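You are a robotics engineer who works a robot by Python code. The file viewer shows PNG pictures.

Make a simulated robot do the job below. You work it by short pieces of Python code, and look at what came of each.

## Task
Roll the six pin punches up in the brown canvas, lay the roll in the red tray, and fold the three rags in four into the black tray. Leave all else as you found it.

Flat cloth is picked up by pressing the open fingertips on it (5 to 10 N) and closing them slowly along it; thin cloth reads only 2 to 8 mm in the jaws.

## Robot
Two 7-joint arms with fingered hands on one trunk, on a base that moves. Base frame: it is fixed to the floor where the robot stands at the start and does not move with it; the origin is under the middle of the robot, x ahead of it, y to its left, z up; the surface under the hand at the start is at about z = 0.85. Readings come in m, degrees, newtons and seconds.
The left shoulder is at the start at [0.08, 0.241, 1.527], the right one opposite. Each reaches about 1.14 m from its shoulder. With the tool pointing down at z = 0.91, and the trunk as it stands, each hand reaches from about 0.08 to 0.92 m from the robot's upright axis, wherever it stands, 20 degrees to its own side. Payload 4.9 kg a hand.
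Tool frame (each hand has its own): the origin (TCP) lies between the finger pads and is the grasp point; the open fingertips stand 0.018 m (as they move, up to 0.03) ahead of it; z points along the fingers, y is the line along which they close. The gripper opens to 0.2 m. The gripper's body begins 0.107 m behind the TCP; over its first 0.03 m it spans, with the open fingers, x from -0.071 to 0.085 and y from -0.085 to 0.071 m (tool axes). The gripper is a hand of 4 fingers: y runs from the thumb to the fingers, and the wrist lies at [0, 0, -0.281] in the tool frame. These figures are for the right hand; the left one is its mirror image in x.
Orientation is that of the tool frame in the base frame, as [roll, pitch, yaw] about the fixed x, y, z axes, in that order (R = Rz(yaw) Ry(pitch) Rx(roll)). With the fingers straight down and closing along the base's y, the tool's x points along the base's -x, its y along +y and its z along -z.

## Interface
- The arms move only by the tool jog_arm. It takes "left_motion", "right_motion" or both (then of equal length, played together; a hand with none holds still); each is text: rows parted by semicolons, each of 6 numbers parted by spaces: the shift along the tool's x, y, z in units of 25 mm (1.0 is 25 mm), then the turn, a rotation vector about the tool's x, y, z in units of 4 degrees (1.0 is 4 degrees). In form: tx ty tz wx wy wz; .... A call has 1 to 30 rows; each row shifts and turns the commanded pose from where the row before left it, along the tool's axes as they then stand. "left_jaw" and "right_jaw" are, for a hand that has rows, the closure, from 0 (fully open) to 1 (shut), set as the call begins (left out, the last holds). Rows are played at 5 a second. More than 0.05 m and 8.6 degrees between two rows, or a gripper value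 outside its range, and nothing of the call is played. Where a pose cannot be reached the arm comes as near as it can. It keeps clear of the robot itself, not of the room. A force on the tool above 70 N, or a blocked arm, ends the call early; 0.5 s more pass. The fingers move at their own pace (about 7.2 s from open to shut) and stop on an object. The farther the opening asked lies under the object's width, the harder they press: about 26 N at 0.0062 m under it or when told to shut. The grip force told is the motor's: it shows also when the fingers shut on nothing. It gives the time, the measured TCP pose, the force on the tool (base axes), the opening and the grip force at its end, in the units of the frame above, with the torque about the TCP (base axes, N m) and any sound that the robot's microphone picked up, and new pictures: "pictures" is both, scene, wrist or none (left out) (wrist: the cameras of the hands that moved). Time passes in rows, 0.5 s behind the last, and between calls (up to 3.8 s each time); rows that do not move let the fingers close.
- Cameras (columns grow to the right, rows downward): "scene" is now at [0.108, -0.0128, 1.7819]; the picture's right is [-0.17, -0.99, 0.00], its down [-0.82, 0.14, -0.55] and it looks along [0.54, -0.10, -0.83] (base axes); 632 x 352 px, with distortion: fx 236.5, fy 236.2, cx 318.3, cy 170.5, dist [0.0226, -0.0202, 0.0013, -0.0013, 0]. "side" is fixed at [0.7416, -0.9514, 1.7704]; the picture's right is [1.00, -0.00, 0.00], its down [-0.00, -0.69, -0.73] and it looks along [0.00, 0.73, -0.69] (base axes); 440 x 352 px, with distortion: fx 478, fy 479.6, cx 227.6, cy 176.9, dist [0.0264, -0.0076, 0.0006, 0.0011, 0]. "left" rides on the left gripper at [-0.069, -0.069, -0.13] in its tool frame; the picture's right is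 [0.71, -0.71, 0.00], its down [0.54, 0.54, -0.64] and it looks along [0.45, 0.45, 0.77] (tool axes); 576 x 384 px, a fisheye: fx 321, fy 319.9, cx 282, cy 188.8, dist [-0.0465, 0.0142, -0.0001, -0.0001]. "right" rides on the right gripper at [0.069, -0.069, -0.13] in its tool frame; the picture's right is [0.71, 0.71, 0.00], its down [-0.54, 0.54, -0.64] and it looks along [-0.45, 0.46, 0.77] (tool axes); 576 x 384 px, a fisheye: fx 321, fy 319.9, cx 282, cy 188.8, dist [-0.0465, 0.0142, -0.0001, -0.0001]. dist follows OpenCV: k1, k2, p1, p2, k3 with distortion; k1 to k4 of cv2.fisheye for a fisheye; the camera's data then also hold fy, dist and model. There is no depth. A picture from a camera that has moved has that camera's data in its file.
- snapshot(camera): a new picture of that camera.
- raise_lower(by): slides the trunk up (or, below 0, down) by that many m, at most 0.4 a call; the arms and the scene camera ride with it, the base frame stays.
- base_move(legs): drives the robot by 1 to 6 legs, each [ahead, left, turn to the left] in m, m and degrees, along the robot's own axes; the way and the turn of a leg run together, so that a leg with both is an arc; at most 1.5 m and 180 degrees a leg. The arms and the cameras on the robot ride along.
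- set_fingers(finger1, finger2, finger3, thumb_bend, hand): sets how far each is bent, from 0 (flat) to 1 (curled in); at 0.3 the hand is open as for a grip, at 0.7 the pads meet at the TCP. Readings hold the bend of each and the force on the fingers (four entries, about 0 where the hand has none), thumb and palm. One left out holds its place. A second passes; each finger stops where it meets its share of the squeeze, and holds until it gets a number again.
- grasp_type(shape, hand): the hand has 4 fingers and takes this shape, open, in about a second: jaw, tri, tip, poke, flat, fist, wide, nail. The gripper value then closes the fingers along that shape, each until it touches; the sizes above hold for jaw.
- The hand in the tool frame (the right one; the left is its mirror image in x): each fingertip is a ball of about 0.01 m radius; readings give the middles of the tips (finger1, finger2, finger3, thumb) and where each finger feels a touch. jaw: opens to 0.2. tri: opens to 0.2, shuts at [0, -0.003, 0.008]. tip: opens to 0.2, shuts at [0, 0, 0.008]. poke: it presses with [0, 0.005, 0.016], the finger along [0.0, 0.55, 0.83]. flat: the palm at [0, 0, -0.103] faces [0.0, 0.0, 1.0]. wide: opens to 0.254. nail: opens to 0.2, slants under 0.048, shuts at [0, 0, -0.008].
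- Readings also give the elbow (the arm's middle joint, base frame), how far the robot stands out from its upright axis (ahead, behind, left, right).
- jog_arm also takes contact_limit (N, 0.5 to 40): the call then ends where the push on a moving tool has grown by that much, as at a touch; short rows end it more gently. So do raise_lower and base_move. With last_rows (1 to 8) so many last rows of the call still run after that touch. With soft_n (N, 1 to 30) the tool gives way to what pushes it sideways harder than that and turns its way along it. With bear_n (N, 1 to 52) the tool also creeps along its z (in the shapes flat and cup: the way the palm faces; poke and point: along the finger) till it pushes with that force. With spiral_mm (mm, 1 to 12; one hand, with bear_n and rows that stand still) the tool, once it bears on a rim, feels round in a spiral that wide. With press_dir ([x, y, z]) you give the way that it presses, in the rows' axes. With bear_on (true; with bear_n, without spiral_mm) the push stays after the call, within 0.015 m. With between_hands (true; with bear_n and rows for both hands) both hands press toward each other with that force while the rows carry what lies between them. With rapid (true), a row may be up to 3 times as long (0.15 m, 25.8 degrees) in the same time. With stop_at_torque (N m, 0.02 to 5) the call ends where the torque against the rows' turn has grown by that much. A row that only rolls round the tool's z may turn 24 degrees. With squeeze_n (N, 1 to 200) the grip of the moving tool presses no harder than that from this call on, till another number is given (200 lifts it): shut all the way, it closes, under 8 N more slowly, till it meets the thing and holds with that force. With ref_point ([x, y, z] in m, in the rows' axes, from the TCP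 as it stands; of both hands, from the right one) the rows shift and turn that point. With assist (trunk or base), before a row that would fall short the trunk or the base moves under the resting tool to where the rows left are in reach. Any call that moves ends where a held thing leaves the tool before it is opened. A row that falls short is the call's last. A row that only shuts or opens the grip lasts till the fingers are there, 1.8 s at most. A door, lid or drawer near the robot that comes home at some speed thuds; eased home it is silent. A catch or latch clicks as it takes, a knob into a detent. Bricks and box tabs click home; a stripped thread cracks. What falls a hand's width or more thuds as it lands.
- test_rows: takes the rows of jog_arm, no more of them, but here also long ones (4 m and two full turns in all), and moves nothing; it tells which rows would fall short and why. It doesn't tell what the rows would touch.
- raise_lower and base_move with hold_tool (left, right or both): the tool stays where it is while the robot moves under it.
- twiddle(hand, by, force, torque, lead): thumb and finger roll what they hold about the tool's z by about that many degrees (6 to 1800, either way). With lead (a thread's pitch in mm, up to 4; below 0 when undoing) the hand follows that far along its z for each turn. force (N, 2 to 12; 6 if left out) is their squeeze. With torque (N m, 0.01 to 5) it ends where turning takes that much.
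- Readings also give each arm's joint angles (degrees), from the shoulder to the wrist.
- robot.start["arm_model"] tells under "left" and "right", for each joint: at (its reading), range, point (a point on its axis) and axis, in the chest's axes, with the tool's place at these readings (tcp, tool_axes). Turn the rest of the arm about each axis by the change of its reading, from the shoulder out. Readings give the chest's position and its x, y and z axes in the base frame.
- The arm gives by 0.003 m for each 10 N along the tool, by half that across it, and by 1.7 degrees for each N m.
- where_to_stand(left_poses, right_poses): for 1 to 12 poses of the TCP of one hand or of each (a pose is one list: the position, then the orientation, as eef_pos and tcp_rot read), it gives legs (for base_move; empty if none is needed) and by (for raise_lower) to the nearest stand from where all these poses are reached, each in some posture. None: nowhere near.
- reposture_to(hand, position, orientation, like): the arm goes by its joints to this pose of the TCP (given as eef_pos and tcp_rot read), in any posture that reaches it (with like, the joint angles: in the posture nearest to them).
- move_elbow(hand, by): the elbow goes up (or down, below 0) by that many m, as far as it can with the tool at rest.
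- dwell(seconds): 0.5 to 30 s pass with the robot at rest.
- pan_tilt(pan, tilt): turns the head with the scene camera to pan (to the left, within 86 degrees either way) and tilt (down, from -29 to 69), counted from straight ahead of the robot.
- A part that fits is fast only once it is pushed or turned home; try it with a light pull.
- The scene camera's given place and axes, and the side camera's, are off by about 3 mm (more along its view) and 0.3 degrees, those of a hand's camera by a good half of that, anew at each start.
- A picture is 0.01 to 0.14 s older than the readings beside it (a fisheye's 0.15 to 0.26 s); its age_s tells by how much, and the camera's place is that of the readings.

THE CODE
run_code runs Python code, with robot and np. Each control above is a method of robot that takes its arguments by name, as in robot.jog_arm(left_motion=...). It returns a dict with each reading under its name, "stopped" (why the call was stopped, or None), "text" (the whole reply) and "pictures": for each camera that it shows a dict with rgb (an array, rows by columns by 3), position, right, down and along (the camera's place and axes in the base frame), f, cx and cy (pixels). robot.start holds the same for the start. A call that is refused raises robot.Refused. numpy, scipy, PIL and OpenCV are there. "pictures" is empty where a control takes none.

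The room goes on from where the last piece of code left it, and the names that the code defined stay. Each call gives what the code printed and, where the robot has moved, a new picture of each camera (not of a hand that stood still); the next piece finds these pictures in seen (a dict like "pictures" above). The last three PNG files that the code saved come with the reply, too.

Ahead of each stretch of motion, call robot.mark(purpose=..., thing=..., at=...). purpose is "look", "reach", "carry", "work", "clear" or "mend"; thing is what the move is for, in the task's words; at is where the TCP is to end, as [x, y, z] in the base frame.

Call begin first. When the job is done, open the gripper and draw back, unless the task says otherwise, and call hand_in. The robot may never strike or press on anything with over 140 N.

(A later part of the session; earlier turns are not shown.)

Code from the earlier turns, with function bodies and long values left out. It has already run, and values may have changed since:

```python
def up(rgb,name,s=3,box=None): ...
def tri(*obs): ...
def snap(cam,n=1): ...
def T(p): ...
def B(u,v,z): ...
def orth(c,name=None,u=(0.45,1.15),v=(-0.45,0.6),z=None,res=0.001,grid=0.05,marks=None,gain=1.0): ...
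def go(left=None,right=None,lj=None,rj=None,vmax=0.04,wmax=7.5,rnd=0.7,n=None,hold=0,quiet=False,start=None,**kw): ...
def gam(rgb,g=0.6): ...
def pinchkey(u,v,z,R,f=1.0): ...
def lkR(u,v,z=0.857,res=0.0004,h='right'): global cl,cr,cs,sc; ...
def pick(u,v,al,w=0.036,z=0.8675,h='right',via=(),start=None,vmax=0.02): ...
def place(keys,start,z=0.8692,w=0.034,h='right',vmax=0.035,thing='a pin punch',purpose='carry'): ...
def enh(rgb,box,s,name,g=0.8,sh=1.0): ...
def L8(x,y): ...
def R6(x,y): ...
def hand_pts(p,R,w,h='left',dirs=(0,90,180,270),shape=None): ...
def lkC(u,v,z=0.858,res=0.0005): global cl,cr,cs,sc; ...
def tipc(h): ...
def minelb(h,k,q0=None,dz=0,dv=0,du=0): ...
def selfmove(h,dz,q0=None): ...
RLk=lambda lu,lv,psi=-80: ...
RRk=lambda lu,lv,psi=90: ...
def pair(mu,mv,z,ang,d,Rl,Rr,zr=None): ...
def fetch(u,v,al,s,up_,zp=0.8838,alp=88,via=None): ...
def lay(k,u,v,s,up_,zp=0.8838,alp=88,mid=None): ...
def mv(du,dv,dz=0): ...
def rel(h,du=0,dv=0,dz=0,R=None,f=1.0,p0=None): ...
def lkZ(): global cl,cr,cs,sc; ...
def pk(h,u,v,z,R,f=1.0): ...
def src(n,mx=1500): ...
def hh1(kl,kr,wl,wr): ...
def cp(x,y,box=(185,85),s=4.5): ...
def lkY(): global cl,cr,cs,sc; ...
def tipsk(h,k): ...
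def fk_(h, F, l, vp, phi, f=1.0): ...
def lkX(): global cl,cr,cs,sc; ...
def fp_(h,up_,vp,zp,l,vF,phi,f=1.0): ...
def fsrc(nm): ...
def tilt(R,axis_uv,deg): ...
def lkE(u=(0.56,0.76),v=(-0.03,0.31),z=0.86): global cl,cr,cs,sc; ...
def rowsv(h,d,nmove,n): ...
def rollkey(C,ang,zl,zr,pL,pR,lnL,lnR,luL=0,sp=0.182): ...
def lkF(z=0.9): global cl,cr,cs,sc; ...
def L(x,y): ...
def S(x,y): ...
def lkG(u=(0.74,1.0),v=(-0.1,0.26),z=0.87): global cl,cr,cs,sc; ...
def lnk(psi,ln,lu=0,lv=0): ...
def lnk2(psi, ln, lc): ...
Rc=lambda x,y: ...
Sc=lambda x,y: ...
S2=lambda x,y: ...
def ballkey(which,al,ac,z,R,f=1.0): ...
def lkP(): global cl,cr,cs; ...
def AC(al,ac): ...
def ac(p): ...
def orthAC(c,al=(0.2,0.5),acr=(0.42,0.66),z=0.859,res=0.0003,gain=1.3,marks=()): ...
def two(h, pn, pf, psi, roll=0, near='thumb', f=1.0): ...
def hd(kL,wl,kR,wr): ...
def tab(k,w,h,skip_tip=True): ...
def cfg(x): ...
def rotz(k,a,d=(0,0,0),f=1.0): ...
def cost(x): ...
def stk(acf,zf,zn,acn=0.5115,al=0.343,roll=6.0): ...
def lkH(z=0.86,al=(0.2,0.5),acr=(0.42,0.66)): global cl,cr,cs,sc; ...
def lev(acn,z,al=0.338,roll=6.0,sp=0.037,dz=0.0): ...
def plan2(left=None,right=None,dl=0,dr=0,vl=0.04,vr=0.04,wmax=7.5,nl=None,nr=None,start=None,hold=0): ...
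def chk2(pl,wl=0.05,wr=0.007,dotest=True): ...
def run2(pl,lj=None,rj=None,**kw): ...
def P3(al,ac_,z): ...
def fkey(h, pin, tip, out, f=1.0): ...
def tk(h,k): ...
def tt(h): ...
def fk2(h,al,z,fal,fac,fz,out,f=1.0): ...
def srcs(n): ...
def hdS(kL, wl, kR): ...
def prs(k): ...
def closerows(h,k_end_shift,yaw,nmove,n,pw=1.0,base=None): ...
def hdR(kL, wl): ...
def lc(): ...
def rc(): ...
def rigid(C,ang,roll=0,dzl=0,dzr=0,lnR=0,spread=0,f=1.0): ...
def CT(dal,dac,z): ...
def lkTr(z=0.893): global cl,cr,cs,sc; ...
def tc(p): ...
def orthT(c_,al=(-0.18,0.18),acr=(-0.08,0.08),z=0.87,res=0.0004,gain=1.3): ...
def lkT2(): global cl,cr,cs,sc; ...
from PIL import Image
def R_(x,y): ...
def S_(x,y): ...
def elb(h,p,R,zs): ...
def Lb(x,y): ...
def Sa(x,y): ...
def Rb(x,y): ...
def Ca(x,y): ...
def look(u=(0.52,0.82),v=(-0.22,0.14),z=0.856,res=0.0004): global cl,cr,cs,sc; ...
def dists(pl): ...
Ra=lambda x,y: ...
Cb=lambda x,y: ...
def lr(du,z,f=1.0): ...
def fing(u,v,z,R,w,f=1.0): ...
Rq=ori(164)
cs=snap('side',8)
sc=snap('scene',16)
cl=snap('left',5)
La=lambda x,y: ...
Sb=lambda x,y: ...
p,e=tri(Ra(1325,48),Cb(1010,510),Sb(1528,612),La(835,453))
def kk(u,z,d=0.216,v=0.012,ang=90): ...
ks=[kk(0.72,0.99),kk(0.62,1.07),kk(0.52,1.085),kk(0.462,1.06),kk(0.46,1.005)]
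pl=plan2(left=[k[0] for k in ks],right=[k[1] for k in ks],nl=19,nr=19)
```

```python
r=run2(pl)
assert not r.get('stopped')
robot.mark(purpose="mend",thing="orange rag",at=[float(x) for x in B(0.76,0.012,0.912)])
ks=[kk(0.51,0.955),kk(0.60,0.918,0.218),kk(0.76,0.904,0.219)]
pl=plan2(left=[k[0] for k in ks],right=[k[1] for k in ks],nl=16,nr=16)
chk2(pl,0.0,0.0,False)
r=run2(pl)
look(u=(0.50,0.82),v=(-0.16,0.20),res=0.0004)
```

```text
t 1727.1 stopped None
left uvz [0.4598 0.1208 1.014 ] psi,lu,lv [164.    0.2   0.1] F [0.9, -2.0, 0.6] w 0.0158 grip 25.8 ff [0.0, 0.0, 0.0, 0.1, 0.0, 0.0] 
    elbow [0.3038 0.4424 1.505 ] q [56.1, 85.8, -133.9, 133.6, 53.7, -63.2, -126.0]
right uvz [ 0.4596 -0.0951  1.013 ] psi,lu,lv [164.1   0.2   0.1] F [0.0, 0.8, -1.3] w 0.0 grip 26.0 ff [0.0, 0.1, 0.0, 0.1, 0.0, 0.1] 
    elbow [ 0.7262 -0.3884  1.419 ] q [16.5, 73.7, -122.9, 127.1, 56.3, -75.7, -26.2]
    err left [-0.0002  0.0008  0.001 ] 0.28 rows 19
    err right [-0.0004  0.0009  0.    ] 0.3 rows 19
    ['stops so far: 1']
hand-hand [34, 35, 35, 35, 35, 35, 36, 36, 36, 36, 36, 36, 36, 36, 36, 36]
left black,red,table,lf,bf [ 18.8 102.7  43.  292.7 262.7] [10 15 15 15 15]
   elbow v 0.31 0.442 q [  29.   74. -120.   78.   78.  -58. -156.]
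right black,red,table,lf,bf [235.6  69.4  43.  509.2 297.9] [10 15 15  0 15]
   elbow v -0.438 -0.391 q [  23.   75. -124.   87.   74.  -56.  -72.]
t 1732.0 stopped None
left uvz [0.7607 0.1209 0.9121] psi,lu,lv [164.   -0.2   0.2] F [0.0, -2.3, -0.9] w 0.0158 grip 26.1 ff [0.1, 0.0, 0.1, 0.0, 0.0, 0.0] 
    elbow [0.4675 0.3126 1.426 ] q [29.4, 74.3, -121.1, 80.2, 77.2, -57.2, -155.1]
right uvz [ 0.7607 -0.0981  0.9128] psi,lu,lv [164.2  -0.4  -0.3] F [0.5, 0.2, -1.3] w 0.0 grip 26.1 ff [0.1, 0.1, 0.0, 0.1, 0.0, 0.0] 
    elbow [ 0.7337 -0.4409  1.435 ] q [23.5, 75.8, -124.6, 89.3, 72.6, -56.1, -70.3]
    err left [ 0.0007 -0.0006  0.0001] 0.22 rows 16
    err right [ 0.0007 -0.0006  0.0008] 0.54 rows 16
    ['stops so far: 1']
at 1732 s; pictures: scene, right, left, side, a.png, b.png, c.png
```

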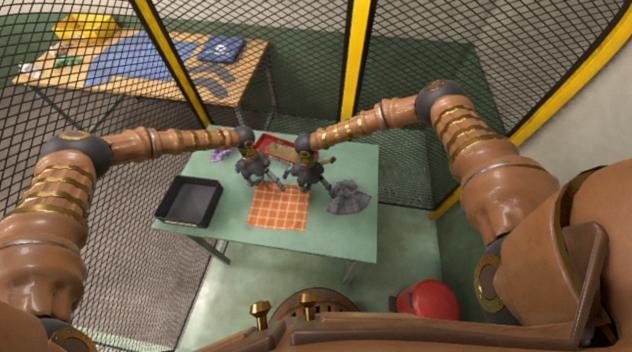

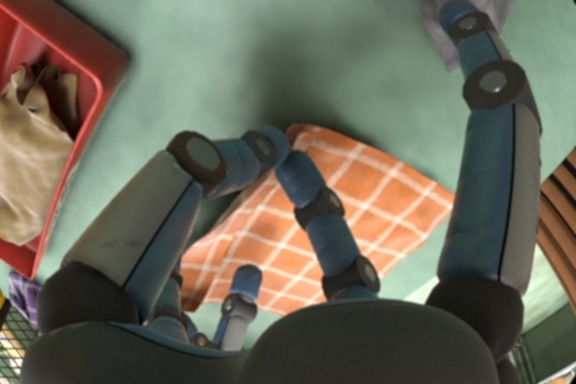

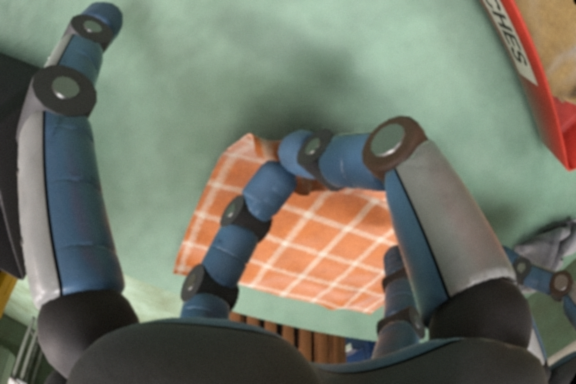

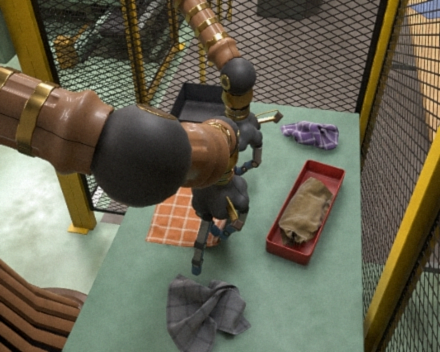

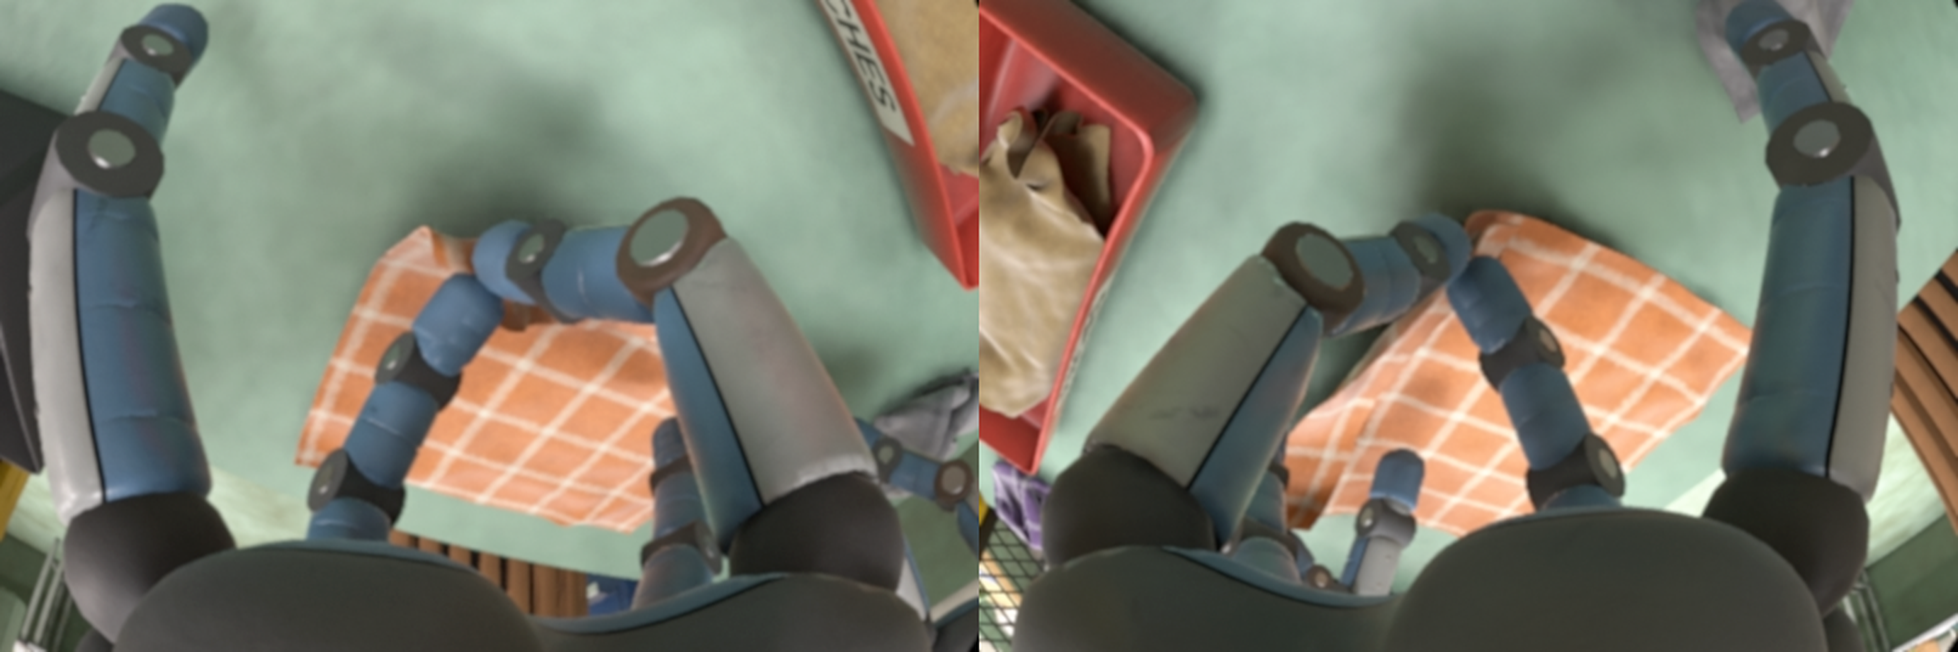

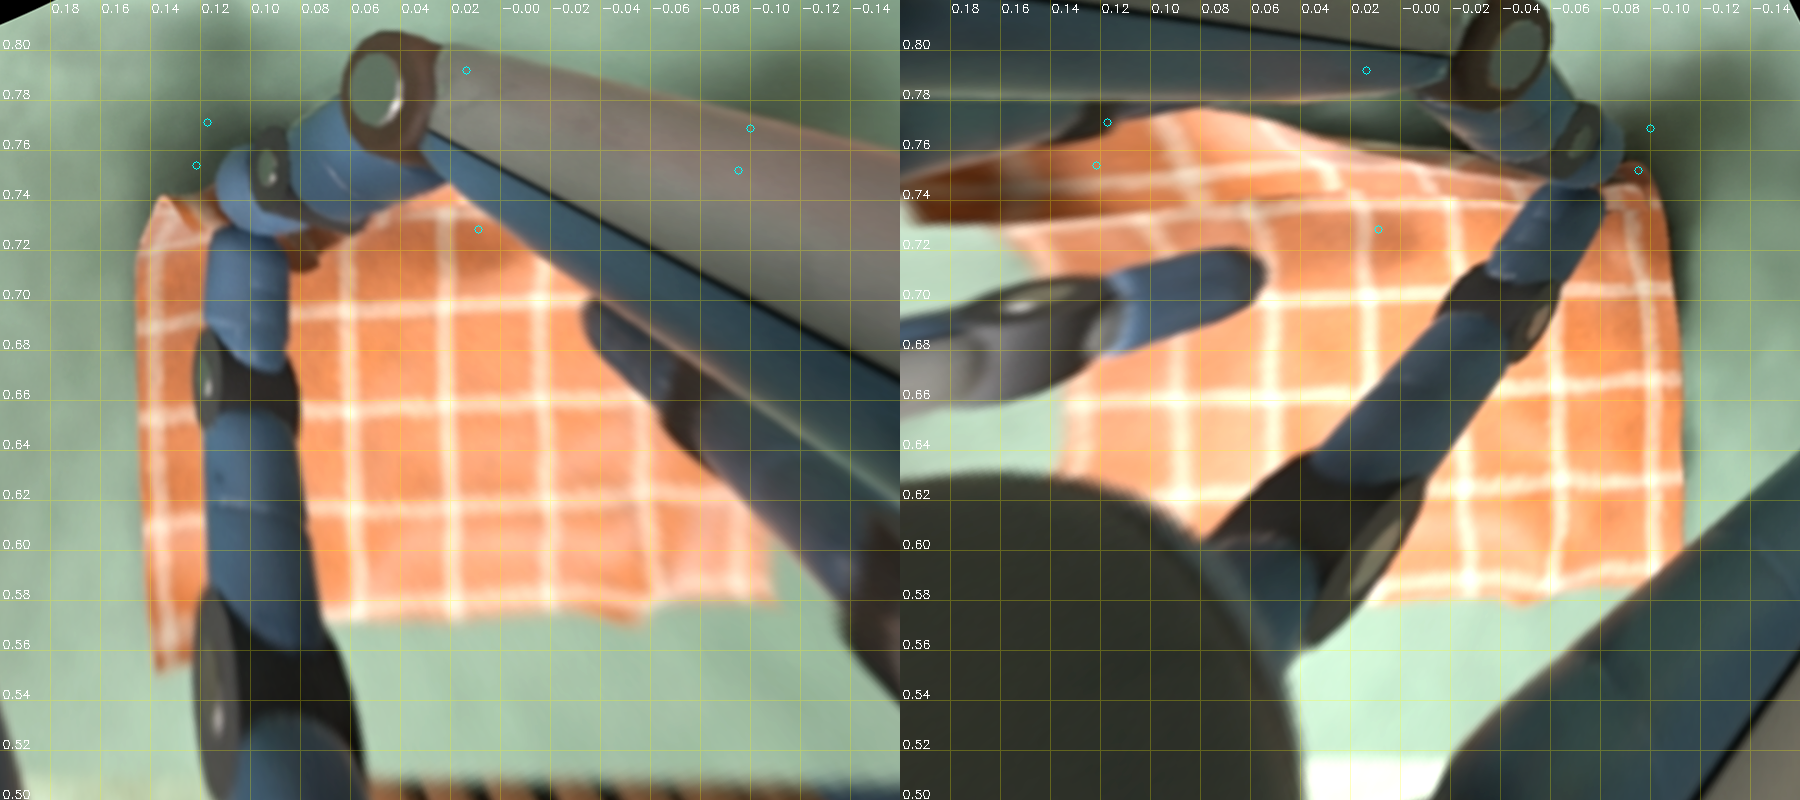

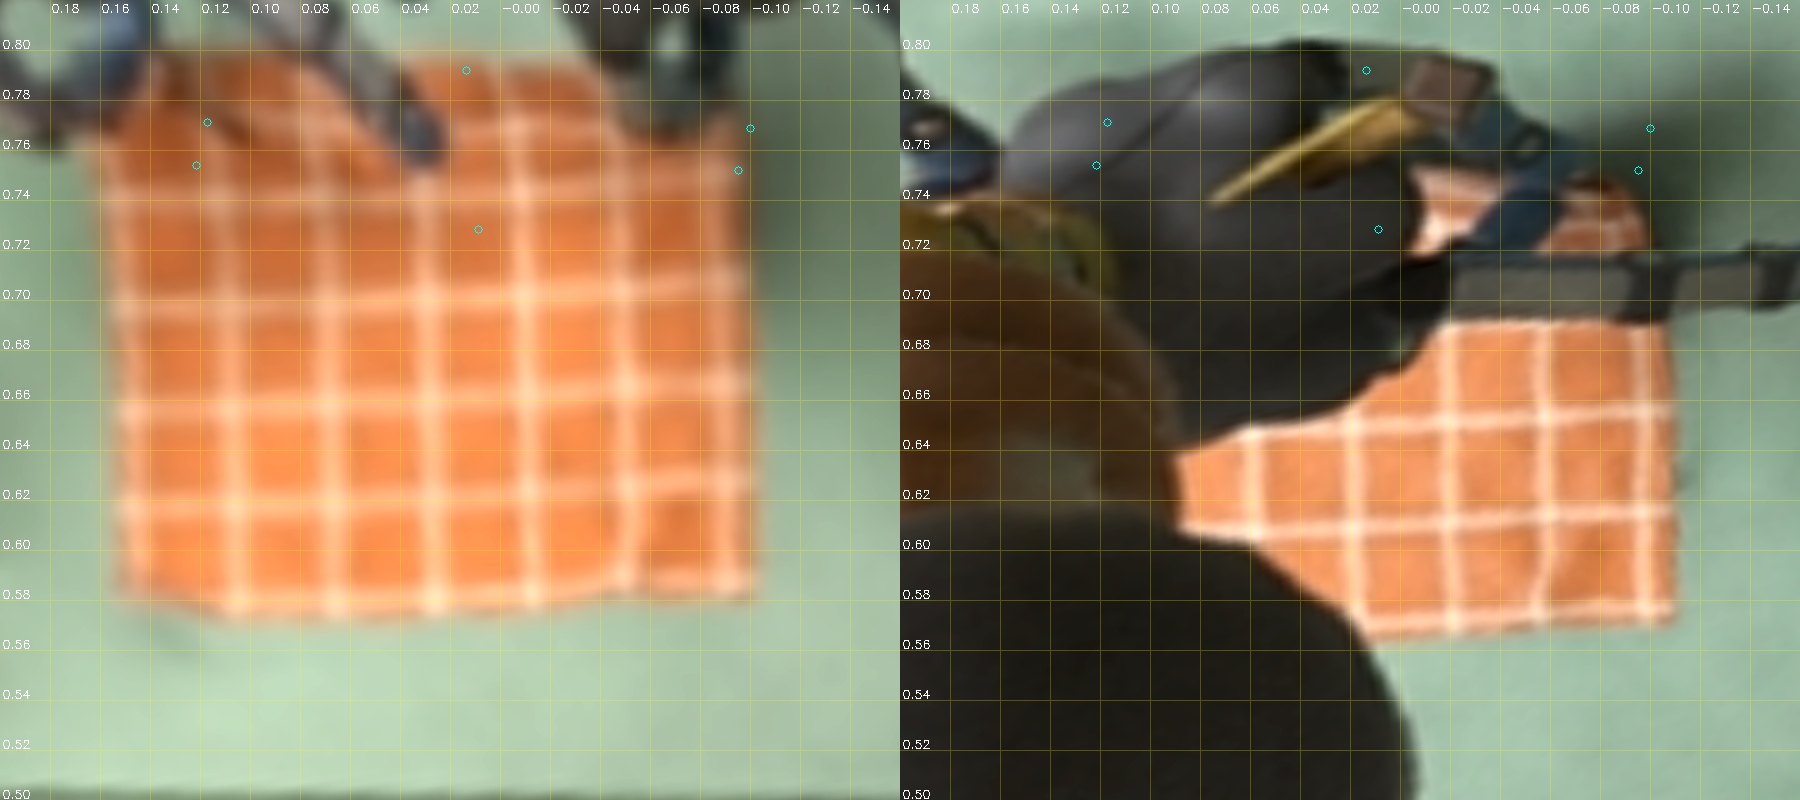

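```python
robot.mark(purpose="work",thing="orange rag",at=[float(x) for x in B(0.585,0.012,0.90)])
ks=[kk(0.735,0.925,0.219,0.012,91),kk(0.68,0.925,0.219,0.012,92),kk(0.625,0.905,0.219,0.012,93),kk(0.588,0.893,0.219,0.012,94)]
pl=plan2(left=[k[0] for k in ks],right=[k[1] for k in ks],nl=13,nr=13)
chk2(pl,0.0,0.0,False)
r=run2(pl)
print(tipc('left'),tipc('right'))
look(u=(0.52,0.76),v=(-0.16,0.20),res=0.0004)
enh(sc['rgb'],(235,185,330,240),18,'c.png',0.8,1.4)
```

```text
hand-hand [36, 37, 39, 40, 41, 42, 43, 45, 46, 46, 46, 46, 46]
left black,red,table,lf,bf [ 16.9 108.3  32.  292.7 267.2] [10  0 12  3  0]
   elbow v 0.315 0.388 q [  44.   76. -132.  106.   59.  -56. -137.]
right black,red,table,lf,bf [235.4  75.3  32.  511.4 302.3] [12  0 12 12  0]
   elbow v -0.442 -0.425 q [  21.   72. -128.  105.   58.  -61.  -47.]
t 1735.1 stopped None
left uvz [0.58   0.1224 0.9015] psi,lu,lv [164.    0.1  -0.2] F [0.8, -1.1, -0.3] w 0.0158 grip 25.8 ff [0.0, 0.0, 0.1, 0.0, 0.1, 0.0] 
    elbow [0.3797 0.3881 1.431 ] q [44.3, 76.0, -132.6, 107.3, 58.8, -56.7, -135.9]
right uvz [ 0.5953 -0.0965  0.9019] psi,lu,lv [163.9   0.4   0.3] F [-0.2, 0.1, 1.2] w 0.0 grip 26.3 ff [0.1, 0.0, 0.0, 0.1, 0.1, 0.0] 
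    elbow [ 0.7226 -0.4246  1.404 ] q [21.3, 71.9, -128.5, 105.8, 58.5, -61.1, -46.6]
    err left [-0.0004  0.0011  0.0005] 0.28 rows 13
    err right [-0.0004  0.0007  0.0009] 0.51 rows 13
    ['stops so far: 1']
[0.5817 0.1209 0.8987] [ 0.5947 -0.0962  0.8935]
at 1735 s; pictures: scene, right, left, side, a.png, b.png, c.png
```

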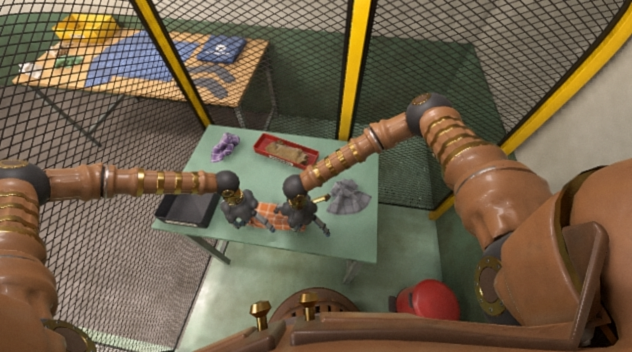

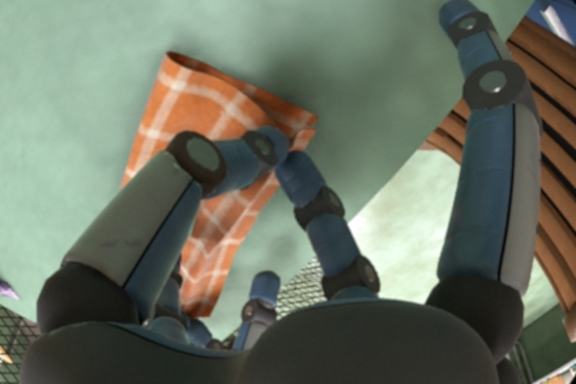

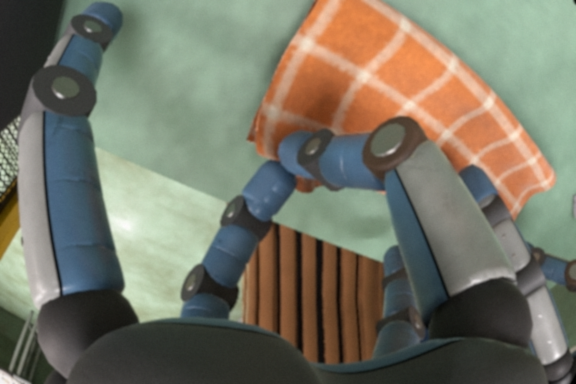

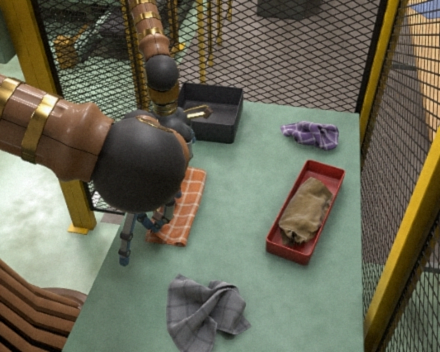

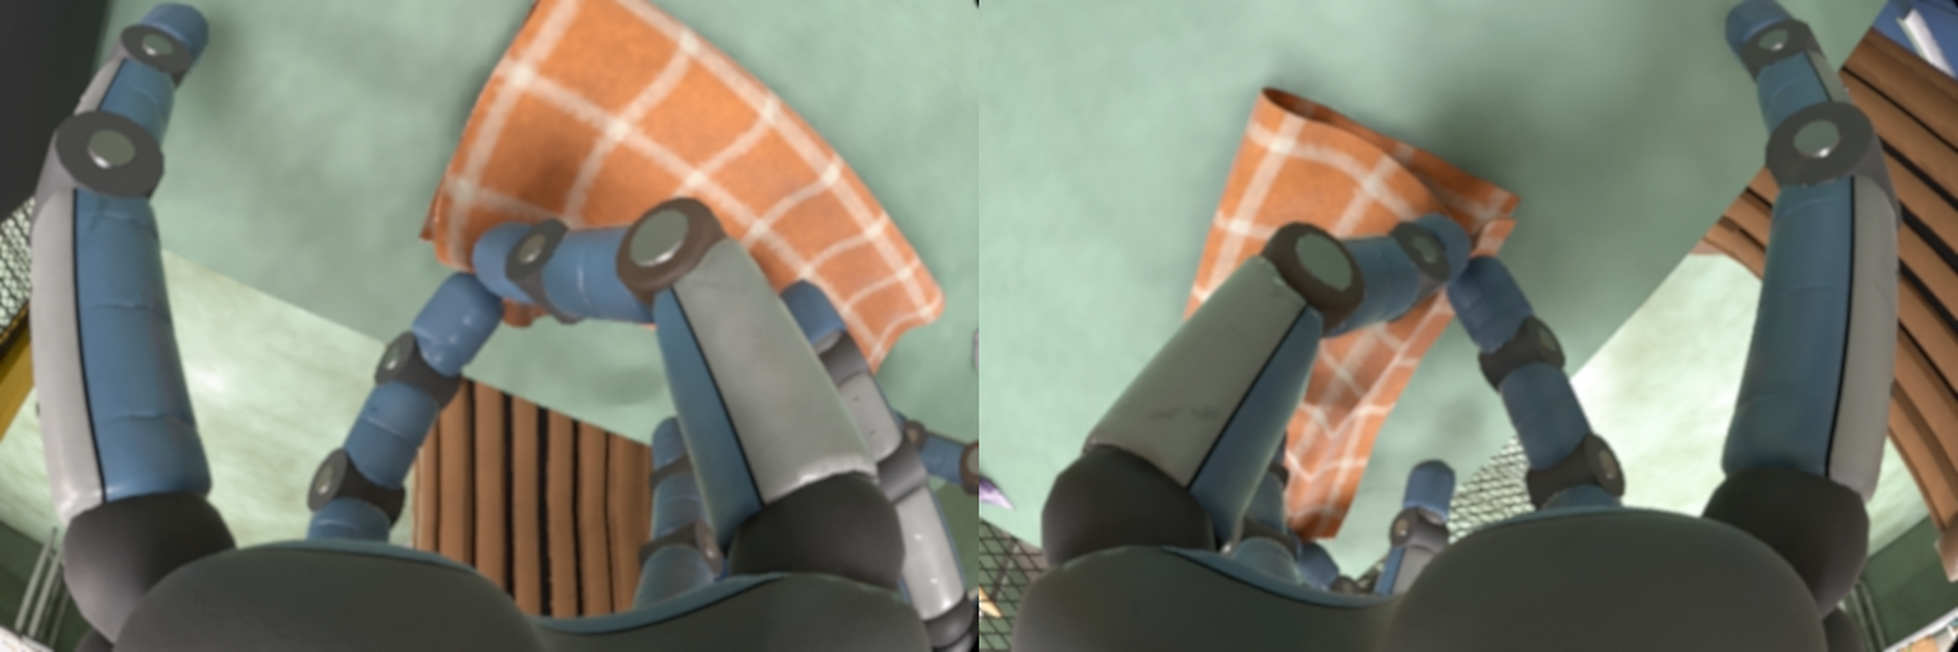

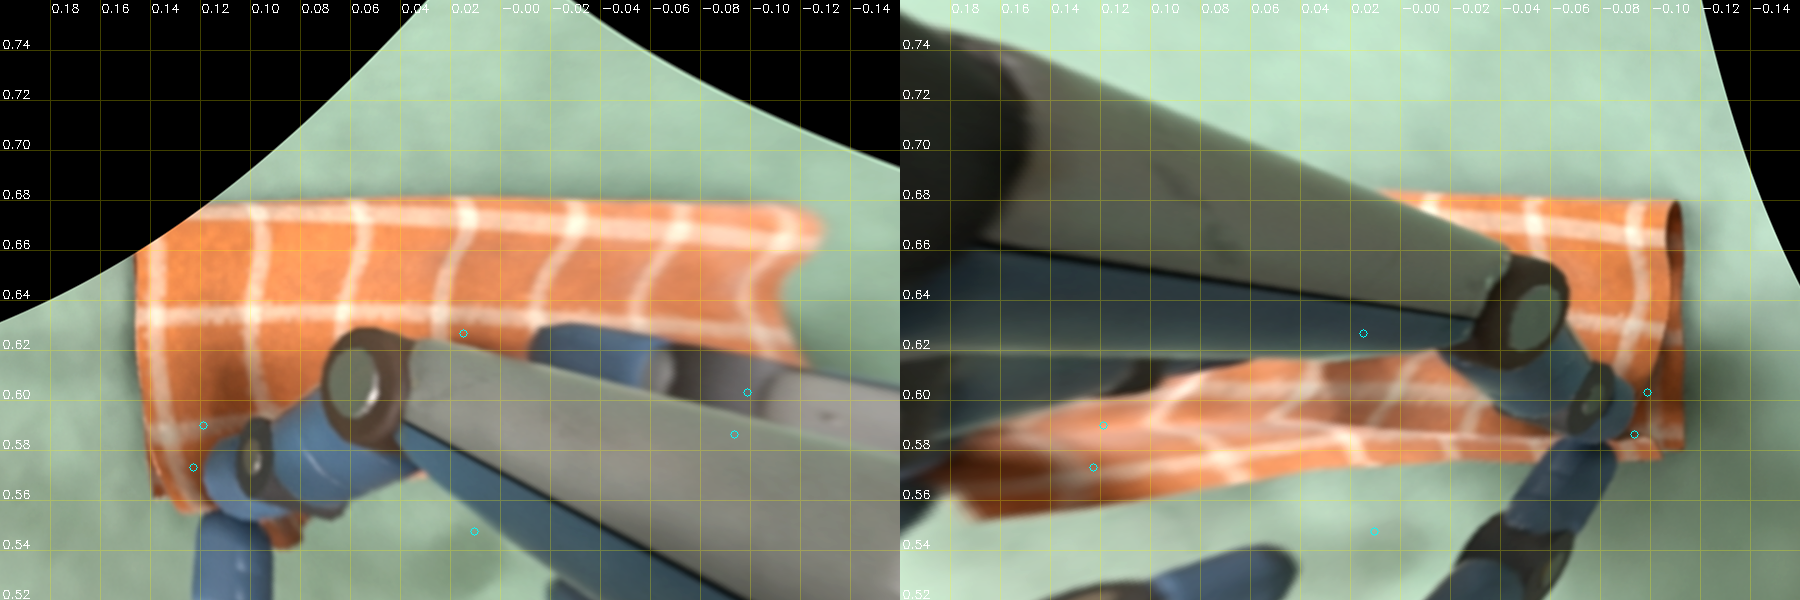

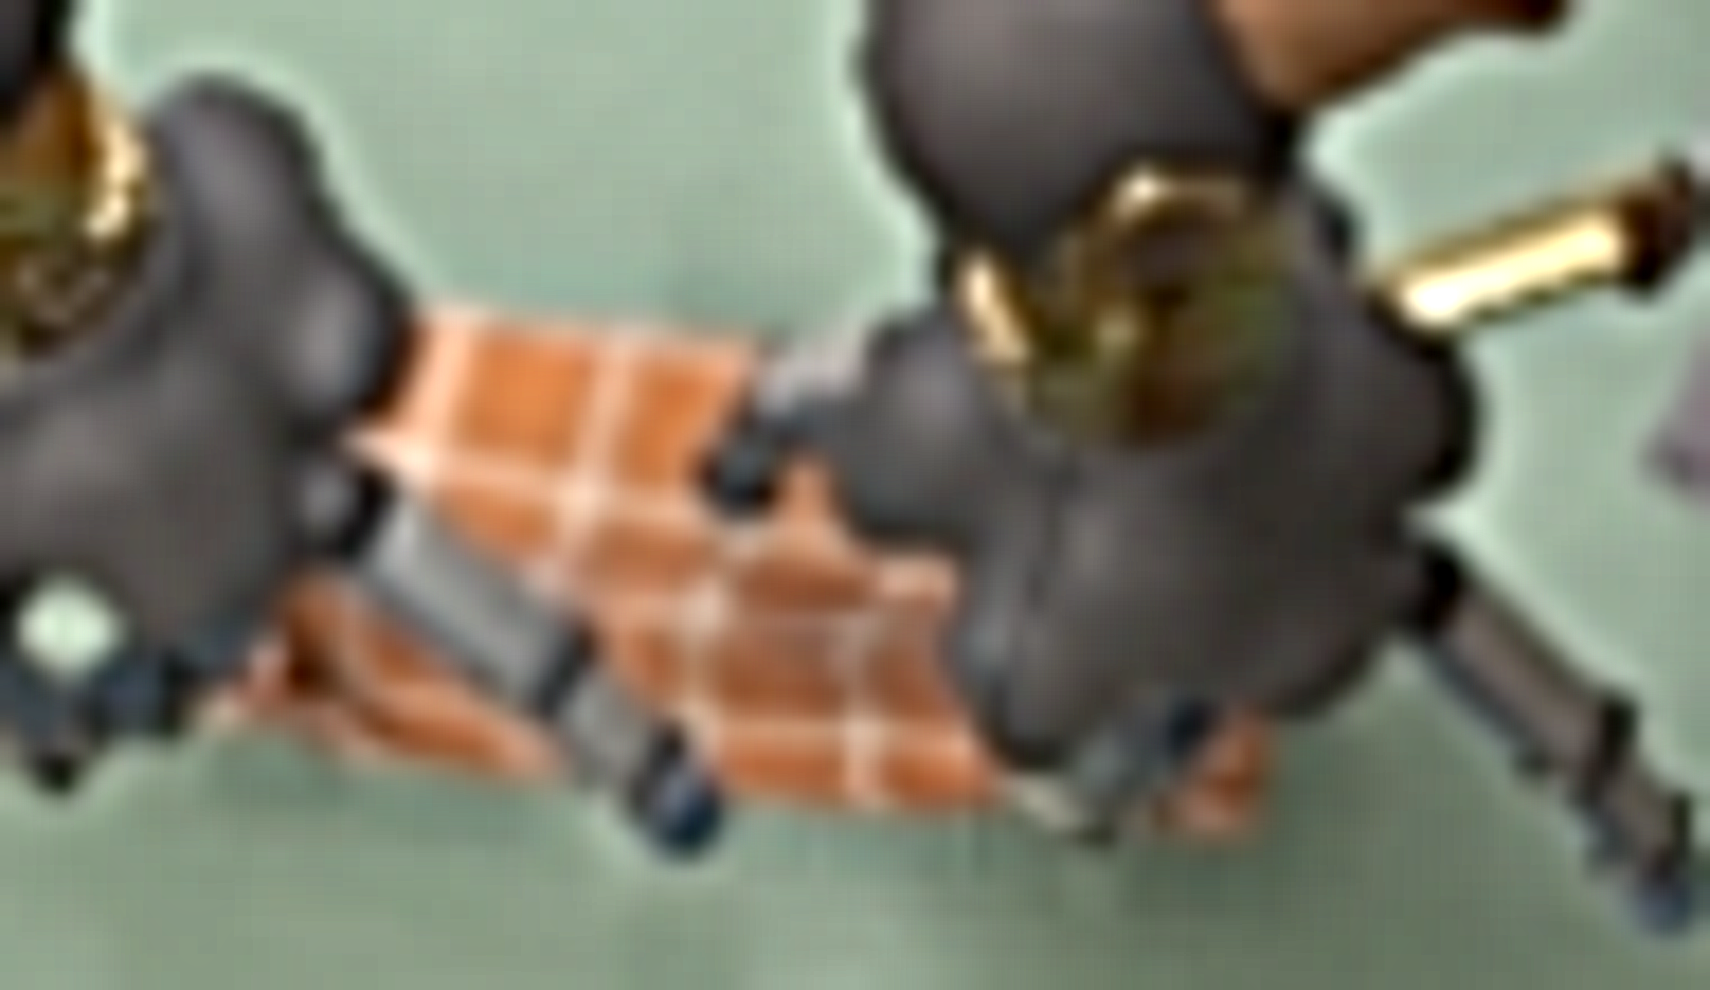

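```python
kL=pinchkey(0.603,0.1225,0.866,Rq);kR=pinchkey(0.626,-0.0985,0.869,Rq)
r=go(left=[kL],right=[kR],vmax=0.008)
cl=snap('left',3);cr=snap('right',3)
Image.fromarray(np.hstack([orth(c,None,u=(0.52,0.76),v=(-0.16,0.20),z=0.856,res=0.0004,gain=1.1,grid=0.02) for c in (cl,cr)])).save('b.png')
up(np.hstack([gam(cl['rgb'],0.85),gam(cr['rgb'],0.85)]),'a.png',1.7)
```

```text
t 1736.9 stopped None
left uvz [0.603  0.1222 0.8738] psi,lu,lv [163.9  -0.2   0.2] F [-0.2, -1.8, -0.9] w 0.0158 grip 25.6 ff [0.0, 0.0, 0.1, 0.0, 0.0, 0.1] 
    elbow [0.3895 0.3737 1.412 ] q [42.1, 73.5, -132.2, 101.2, 60.0, -54.5, -138.9]
right uvz [ 0.6265 -0.0988  0.8767] psi,lu,lv [163.9  -0.4  -0.2] F [0.5, -2.0, -0.8] w 0.0 grip 25.8 ff [0.0, 0.0, 0.0, 0.1, 0.0, 0.0] 
    elbow [ 0.721 -0.427  1.398] q [21.4, 71.3, -129.7, 100.8, 58.8, -57.7, -50.2]
    err left [-0.     -0.0003 -0.0002] 0.24 rows 7
    err right [ 0.0005 -0.0003 -0.0003] 0.44 rows 7
    ["left joints allow a turn about the tool's z of: [40.0, -360.0]", "right joints allow a turn about the tool's z of: [280.0, -130.0]", 'stops so far: 1']
at 1737 s; pictures: scene, right, left, side, b.png, a.png
```

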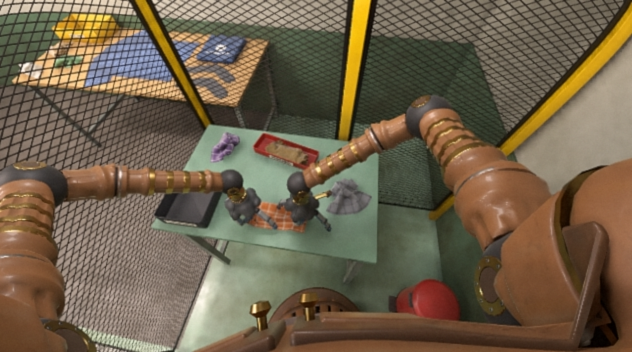

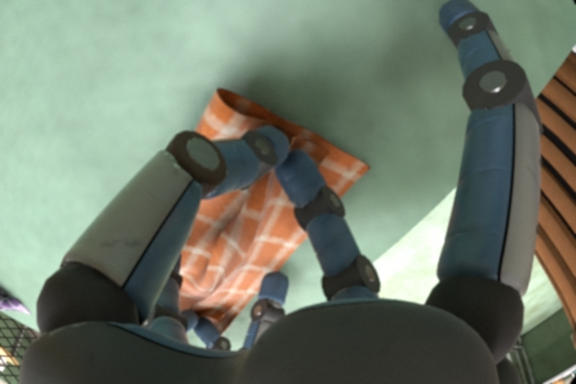

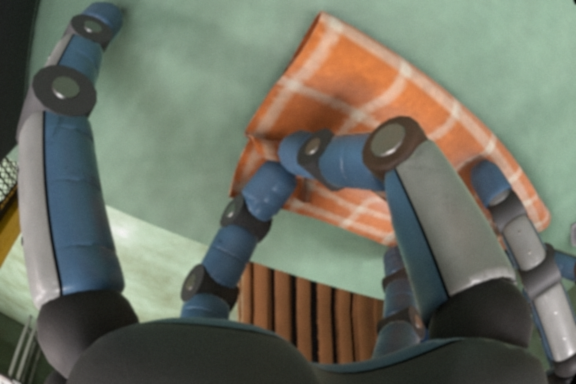

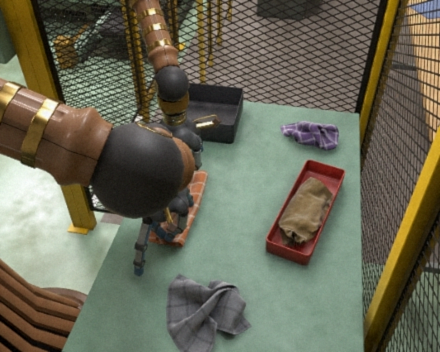

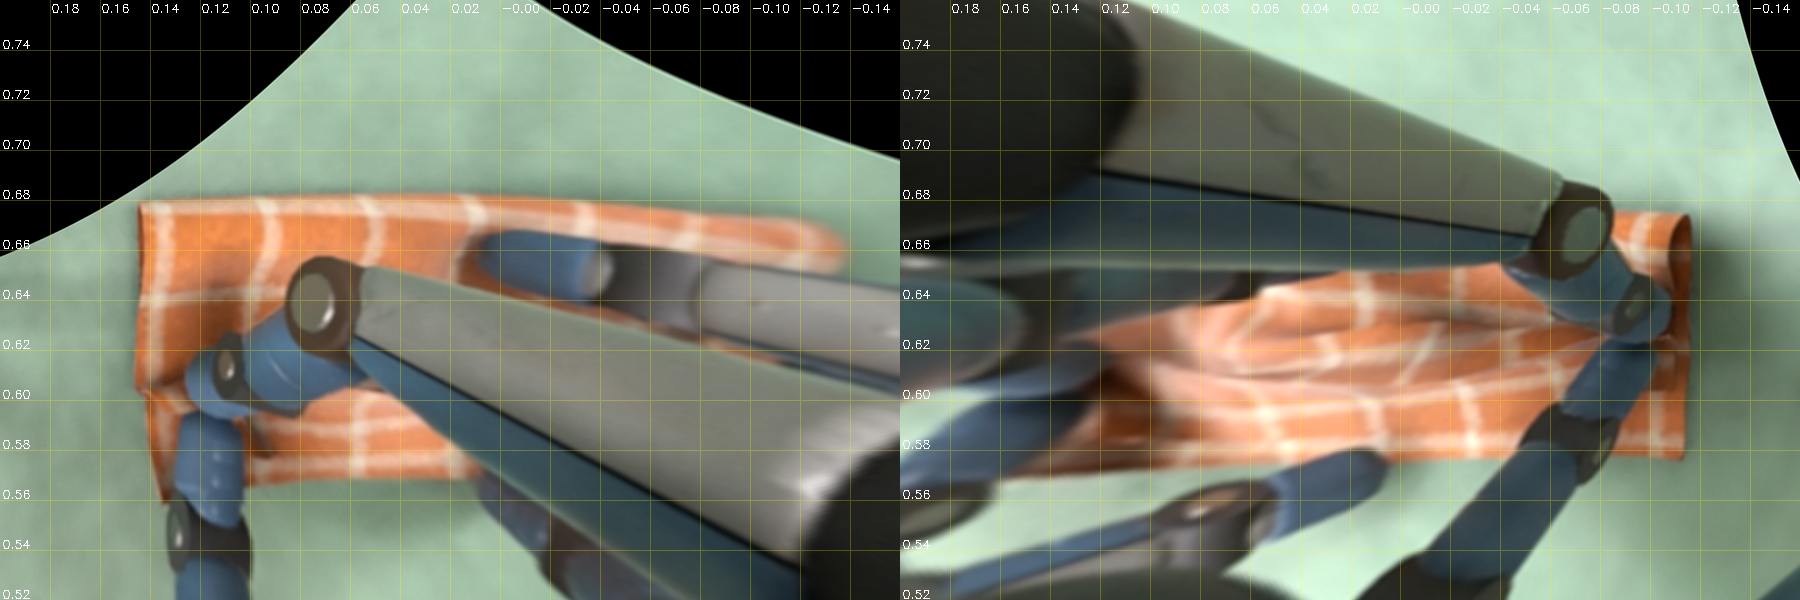

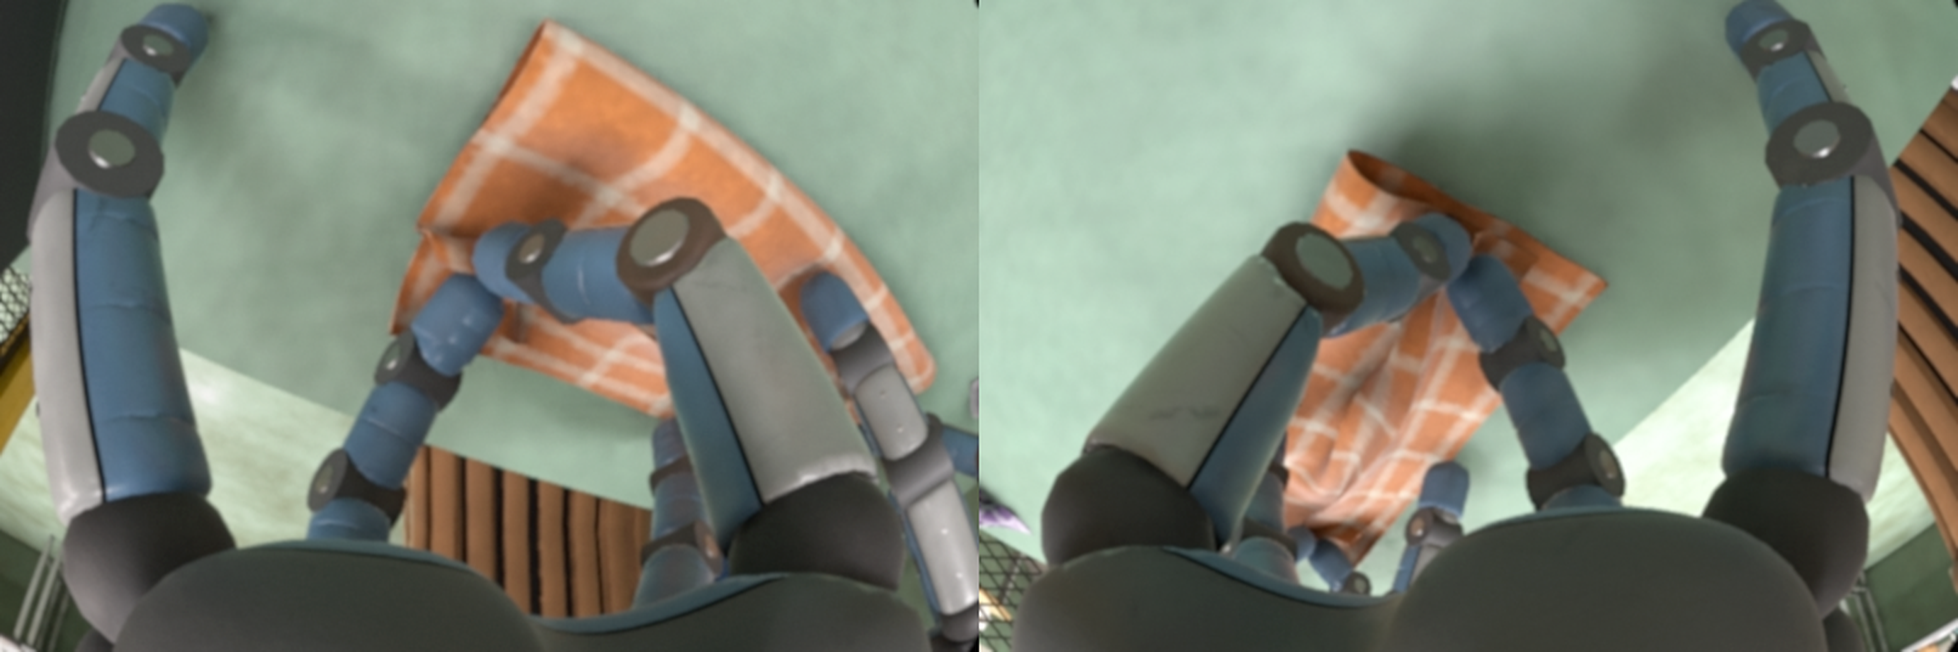

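```python
robot.mark(purpose="mend",thing="orange rag",at=[float(x) for x in B(0.622,0.012,0.885)])
def k2(ul,ur,zl,zr,vl=0.1225,vr=-0.0975): return pinchkey(ul,vl,zl,Rq),pinchkey(ur,vr,zr,Rq)
ks=[k2(0.625,0.64,0.905,0.90),k2(0.675,0.685,0.932,0.928),k2(0.725,0.735,0.928,0.92)]
pl=plan2(left=[k[0] for k in ks],right=[k[1] for k in ks],nl=10,nr=10)
chk2(pl,0.0,0.0,False)
r=run2(pl)
cl=snap('left',3);cr=snap('right',3);sc=snap('scene',8)
Image.fromarray(np.hstack([orth(c,None,u=(0.52,0.78),v=(-0.16,0.20),z=0.854,res=0.0004,gain=1.1,grid=0.02) for c in (sc,cr)])).save('b.png')
up(np.hstack([gam(cl['rgb'],0.85),gam(cr['rgb'],0.85)]),'a.png',1.7)
```

```text
hand-hand [48, 48, 48, 47, 47, 47, 46, 45, 45, 45]
left black,red,table,lf,bf [ 15.7 144.3  10.5 291.7 297.7] [2 9 0 9 9]
   elbow v 0.338 0.375 q [  33.   77. -122.   88.   76.  -58. -151.]
right black,red,table,lf,bf [235.8  98.2  12.8 511.7 322.9] [3 9 0 5 9]
   elbow v -0.44 -0.426 q [  23.   77. -125.   93.   73.  -57.  -67.]
t 1739.5 stopped None
left uvz [0.7254 0.1219 0.936 ] psi,lu,lv [163.9  -0.1  -0.3] F [-0.5, -1.9, -0.6] w 0.0158 grip 26.3 ff [0.0, 0.0, 0.0, 0.0, 0.1, 0.0] 
    elbow [0.4506 0.339  1.447 ] q [33.3, 77.3, -122.6, 89.5, 74.7, -58.2, -149.7]
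right uvz [ 0.7352 -0.0973  0.9276] psi,lu,lv [163.9   0.2  -0.1] F [1.1, 1.5, -0.9] w 0.0 grip 25.7 ff [0.0, 0.1, 0.1, 0.0, 0.1, 0.0] 
    elbow [ 0.7362 -0.4435  1.445 ] q [23.8, 77.2, -124.7, 93.9, 71.9, -57.2, -66.2]
    err left [ 0.0004 -0.0006  0.    ] 0.32 rows 10
    err right [ 0.0002  0.0002 -0.0004] 0.22 rows 10
    ['stops so far: 1']
at 1740 s; pictures: scene, right, left, side, b.png, a.png
```

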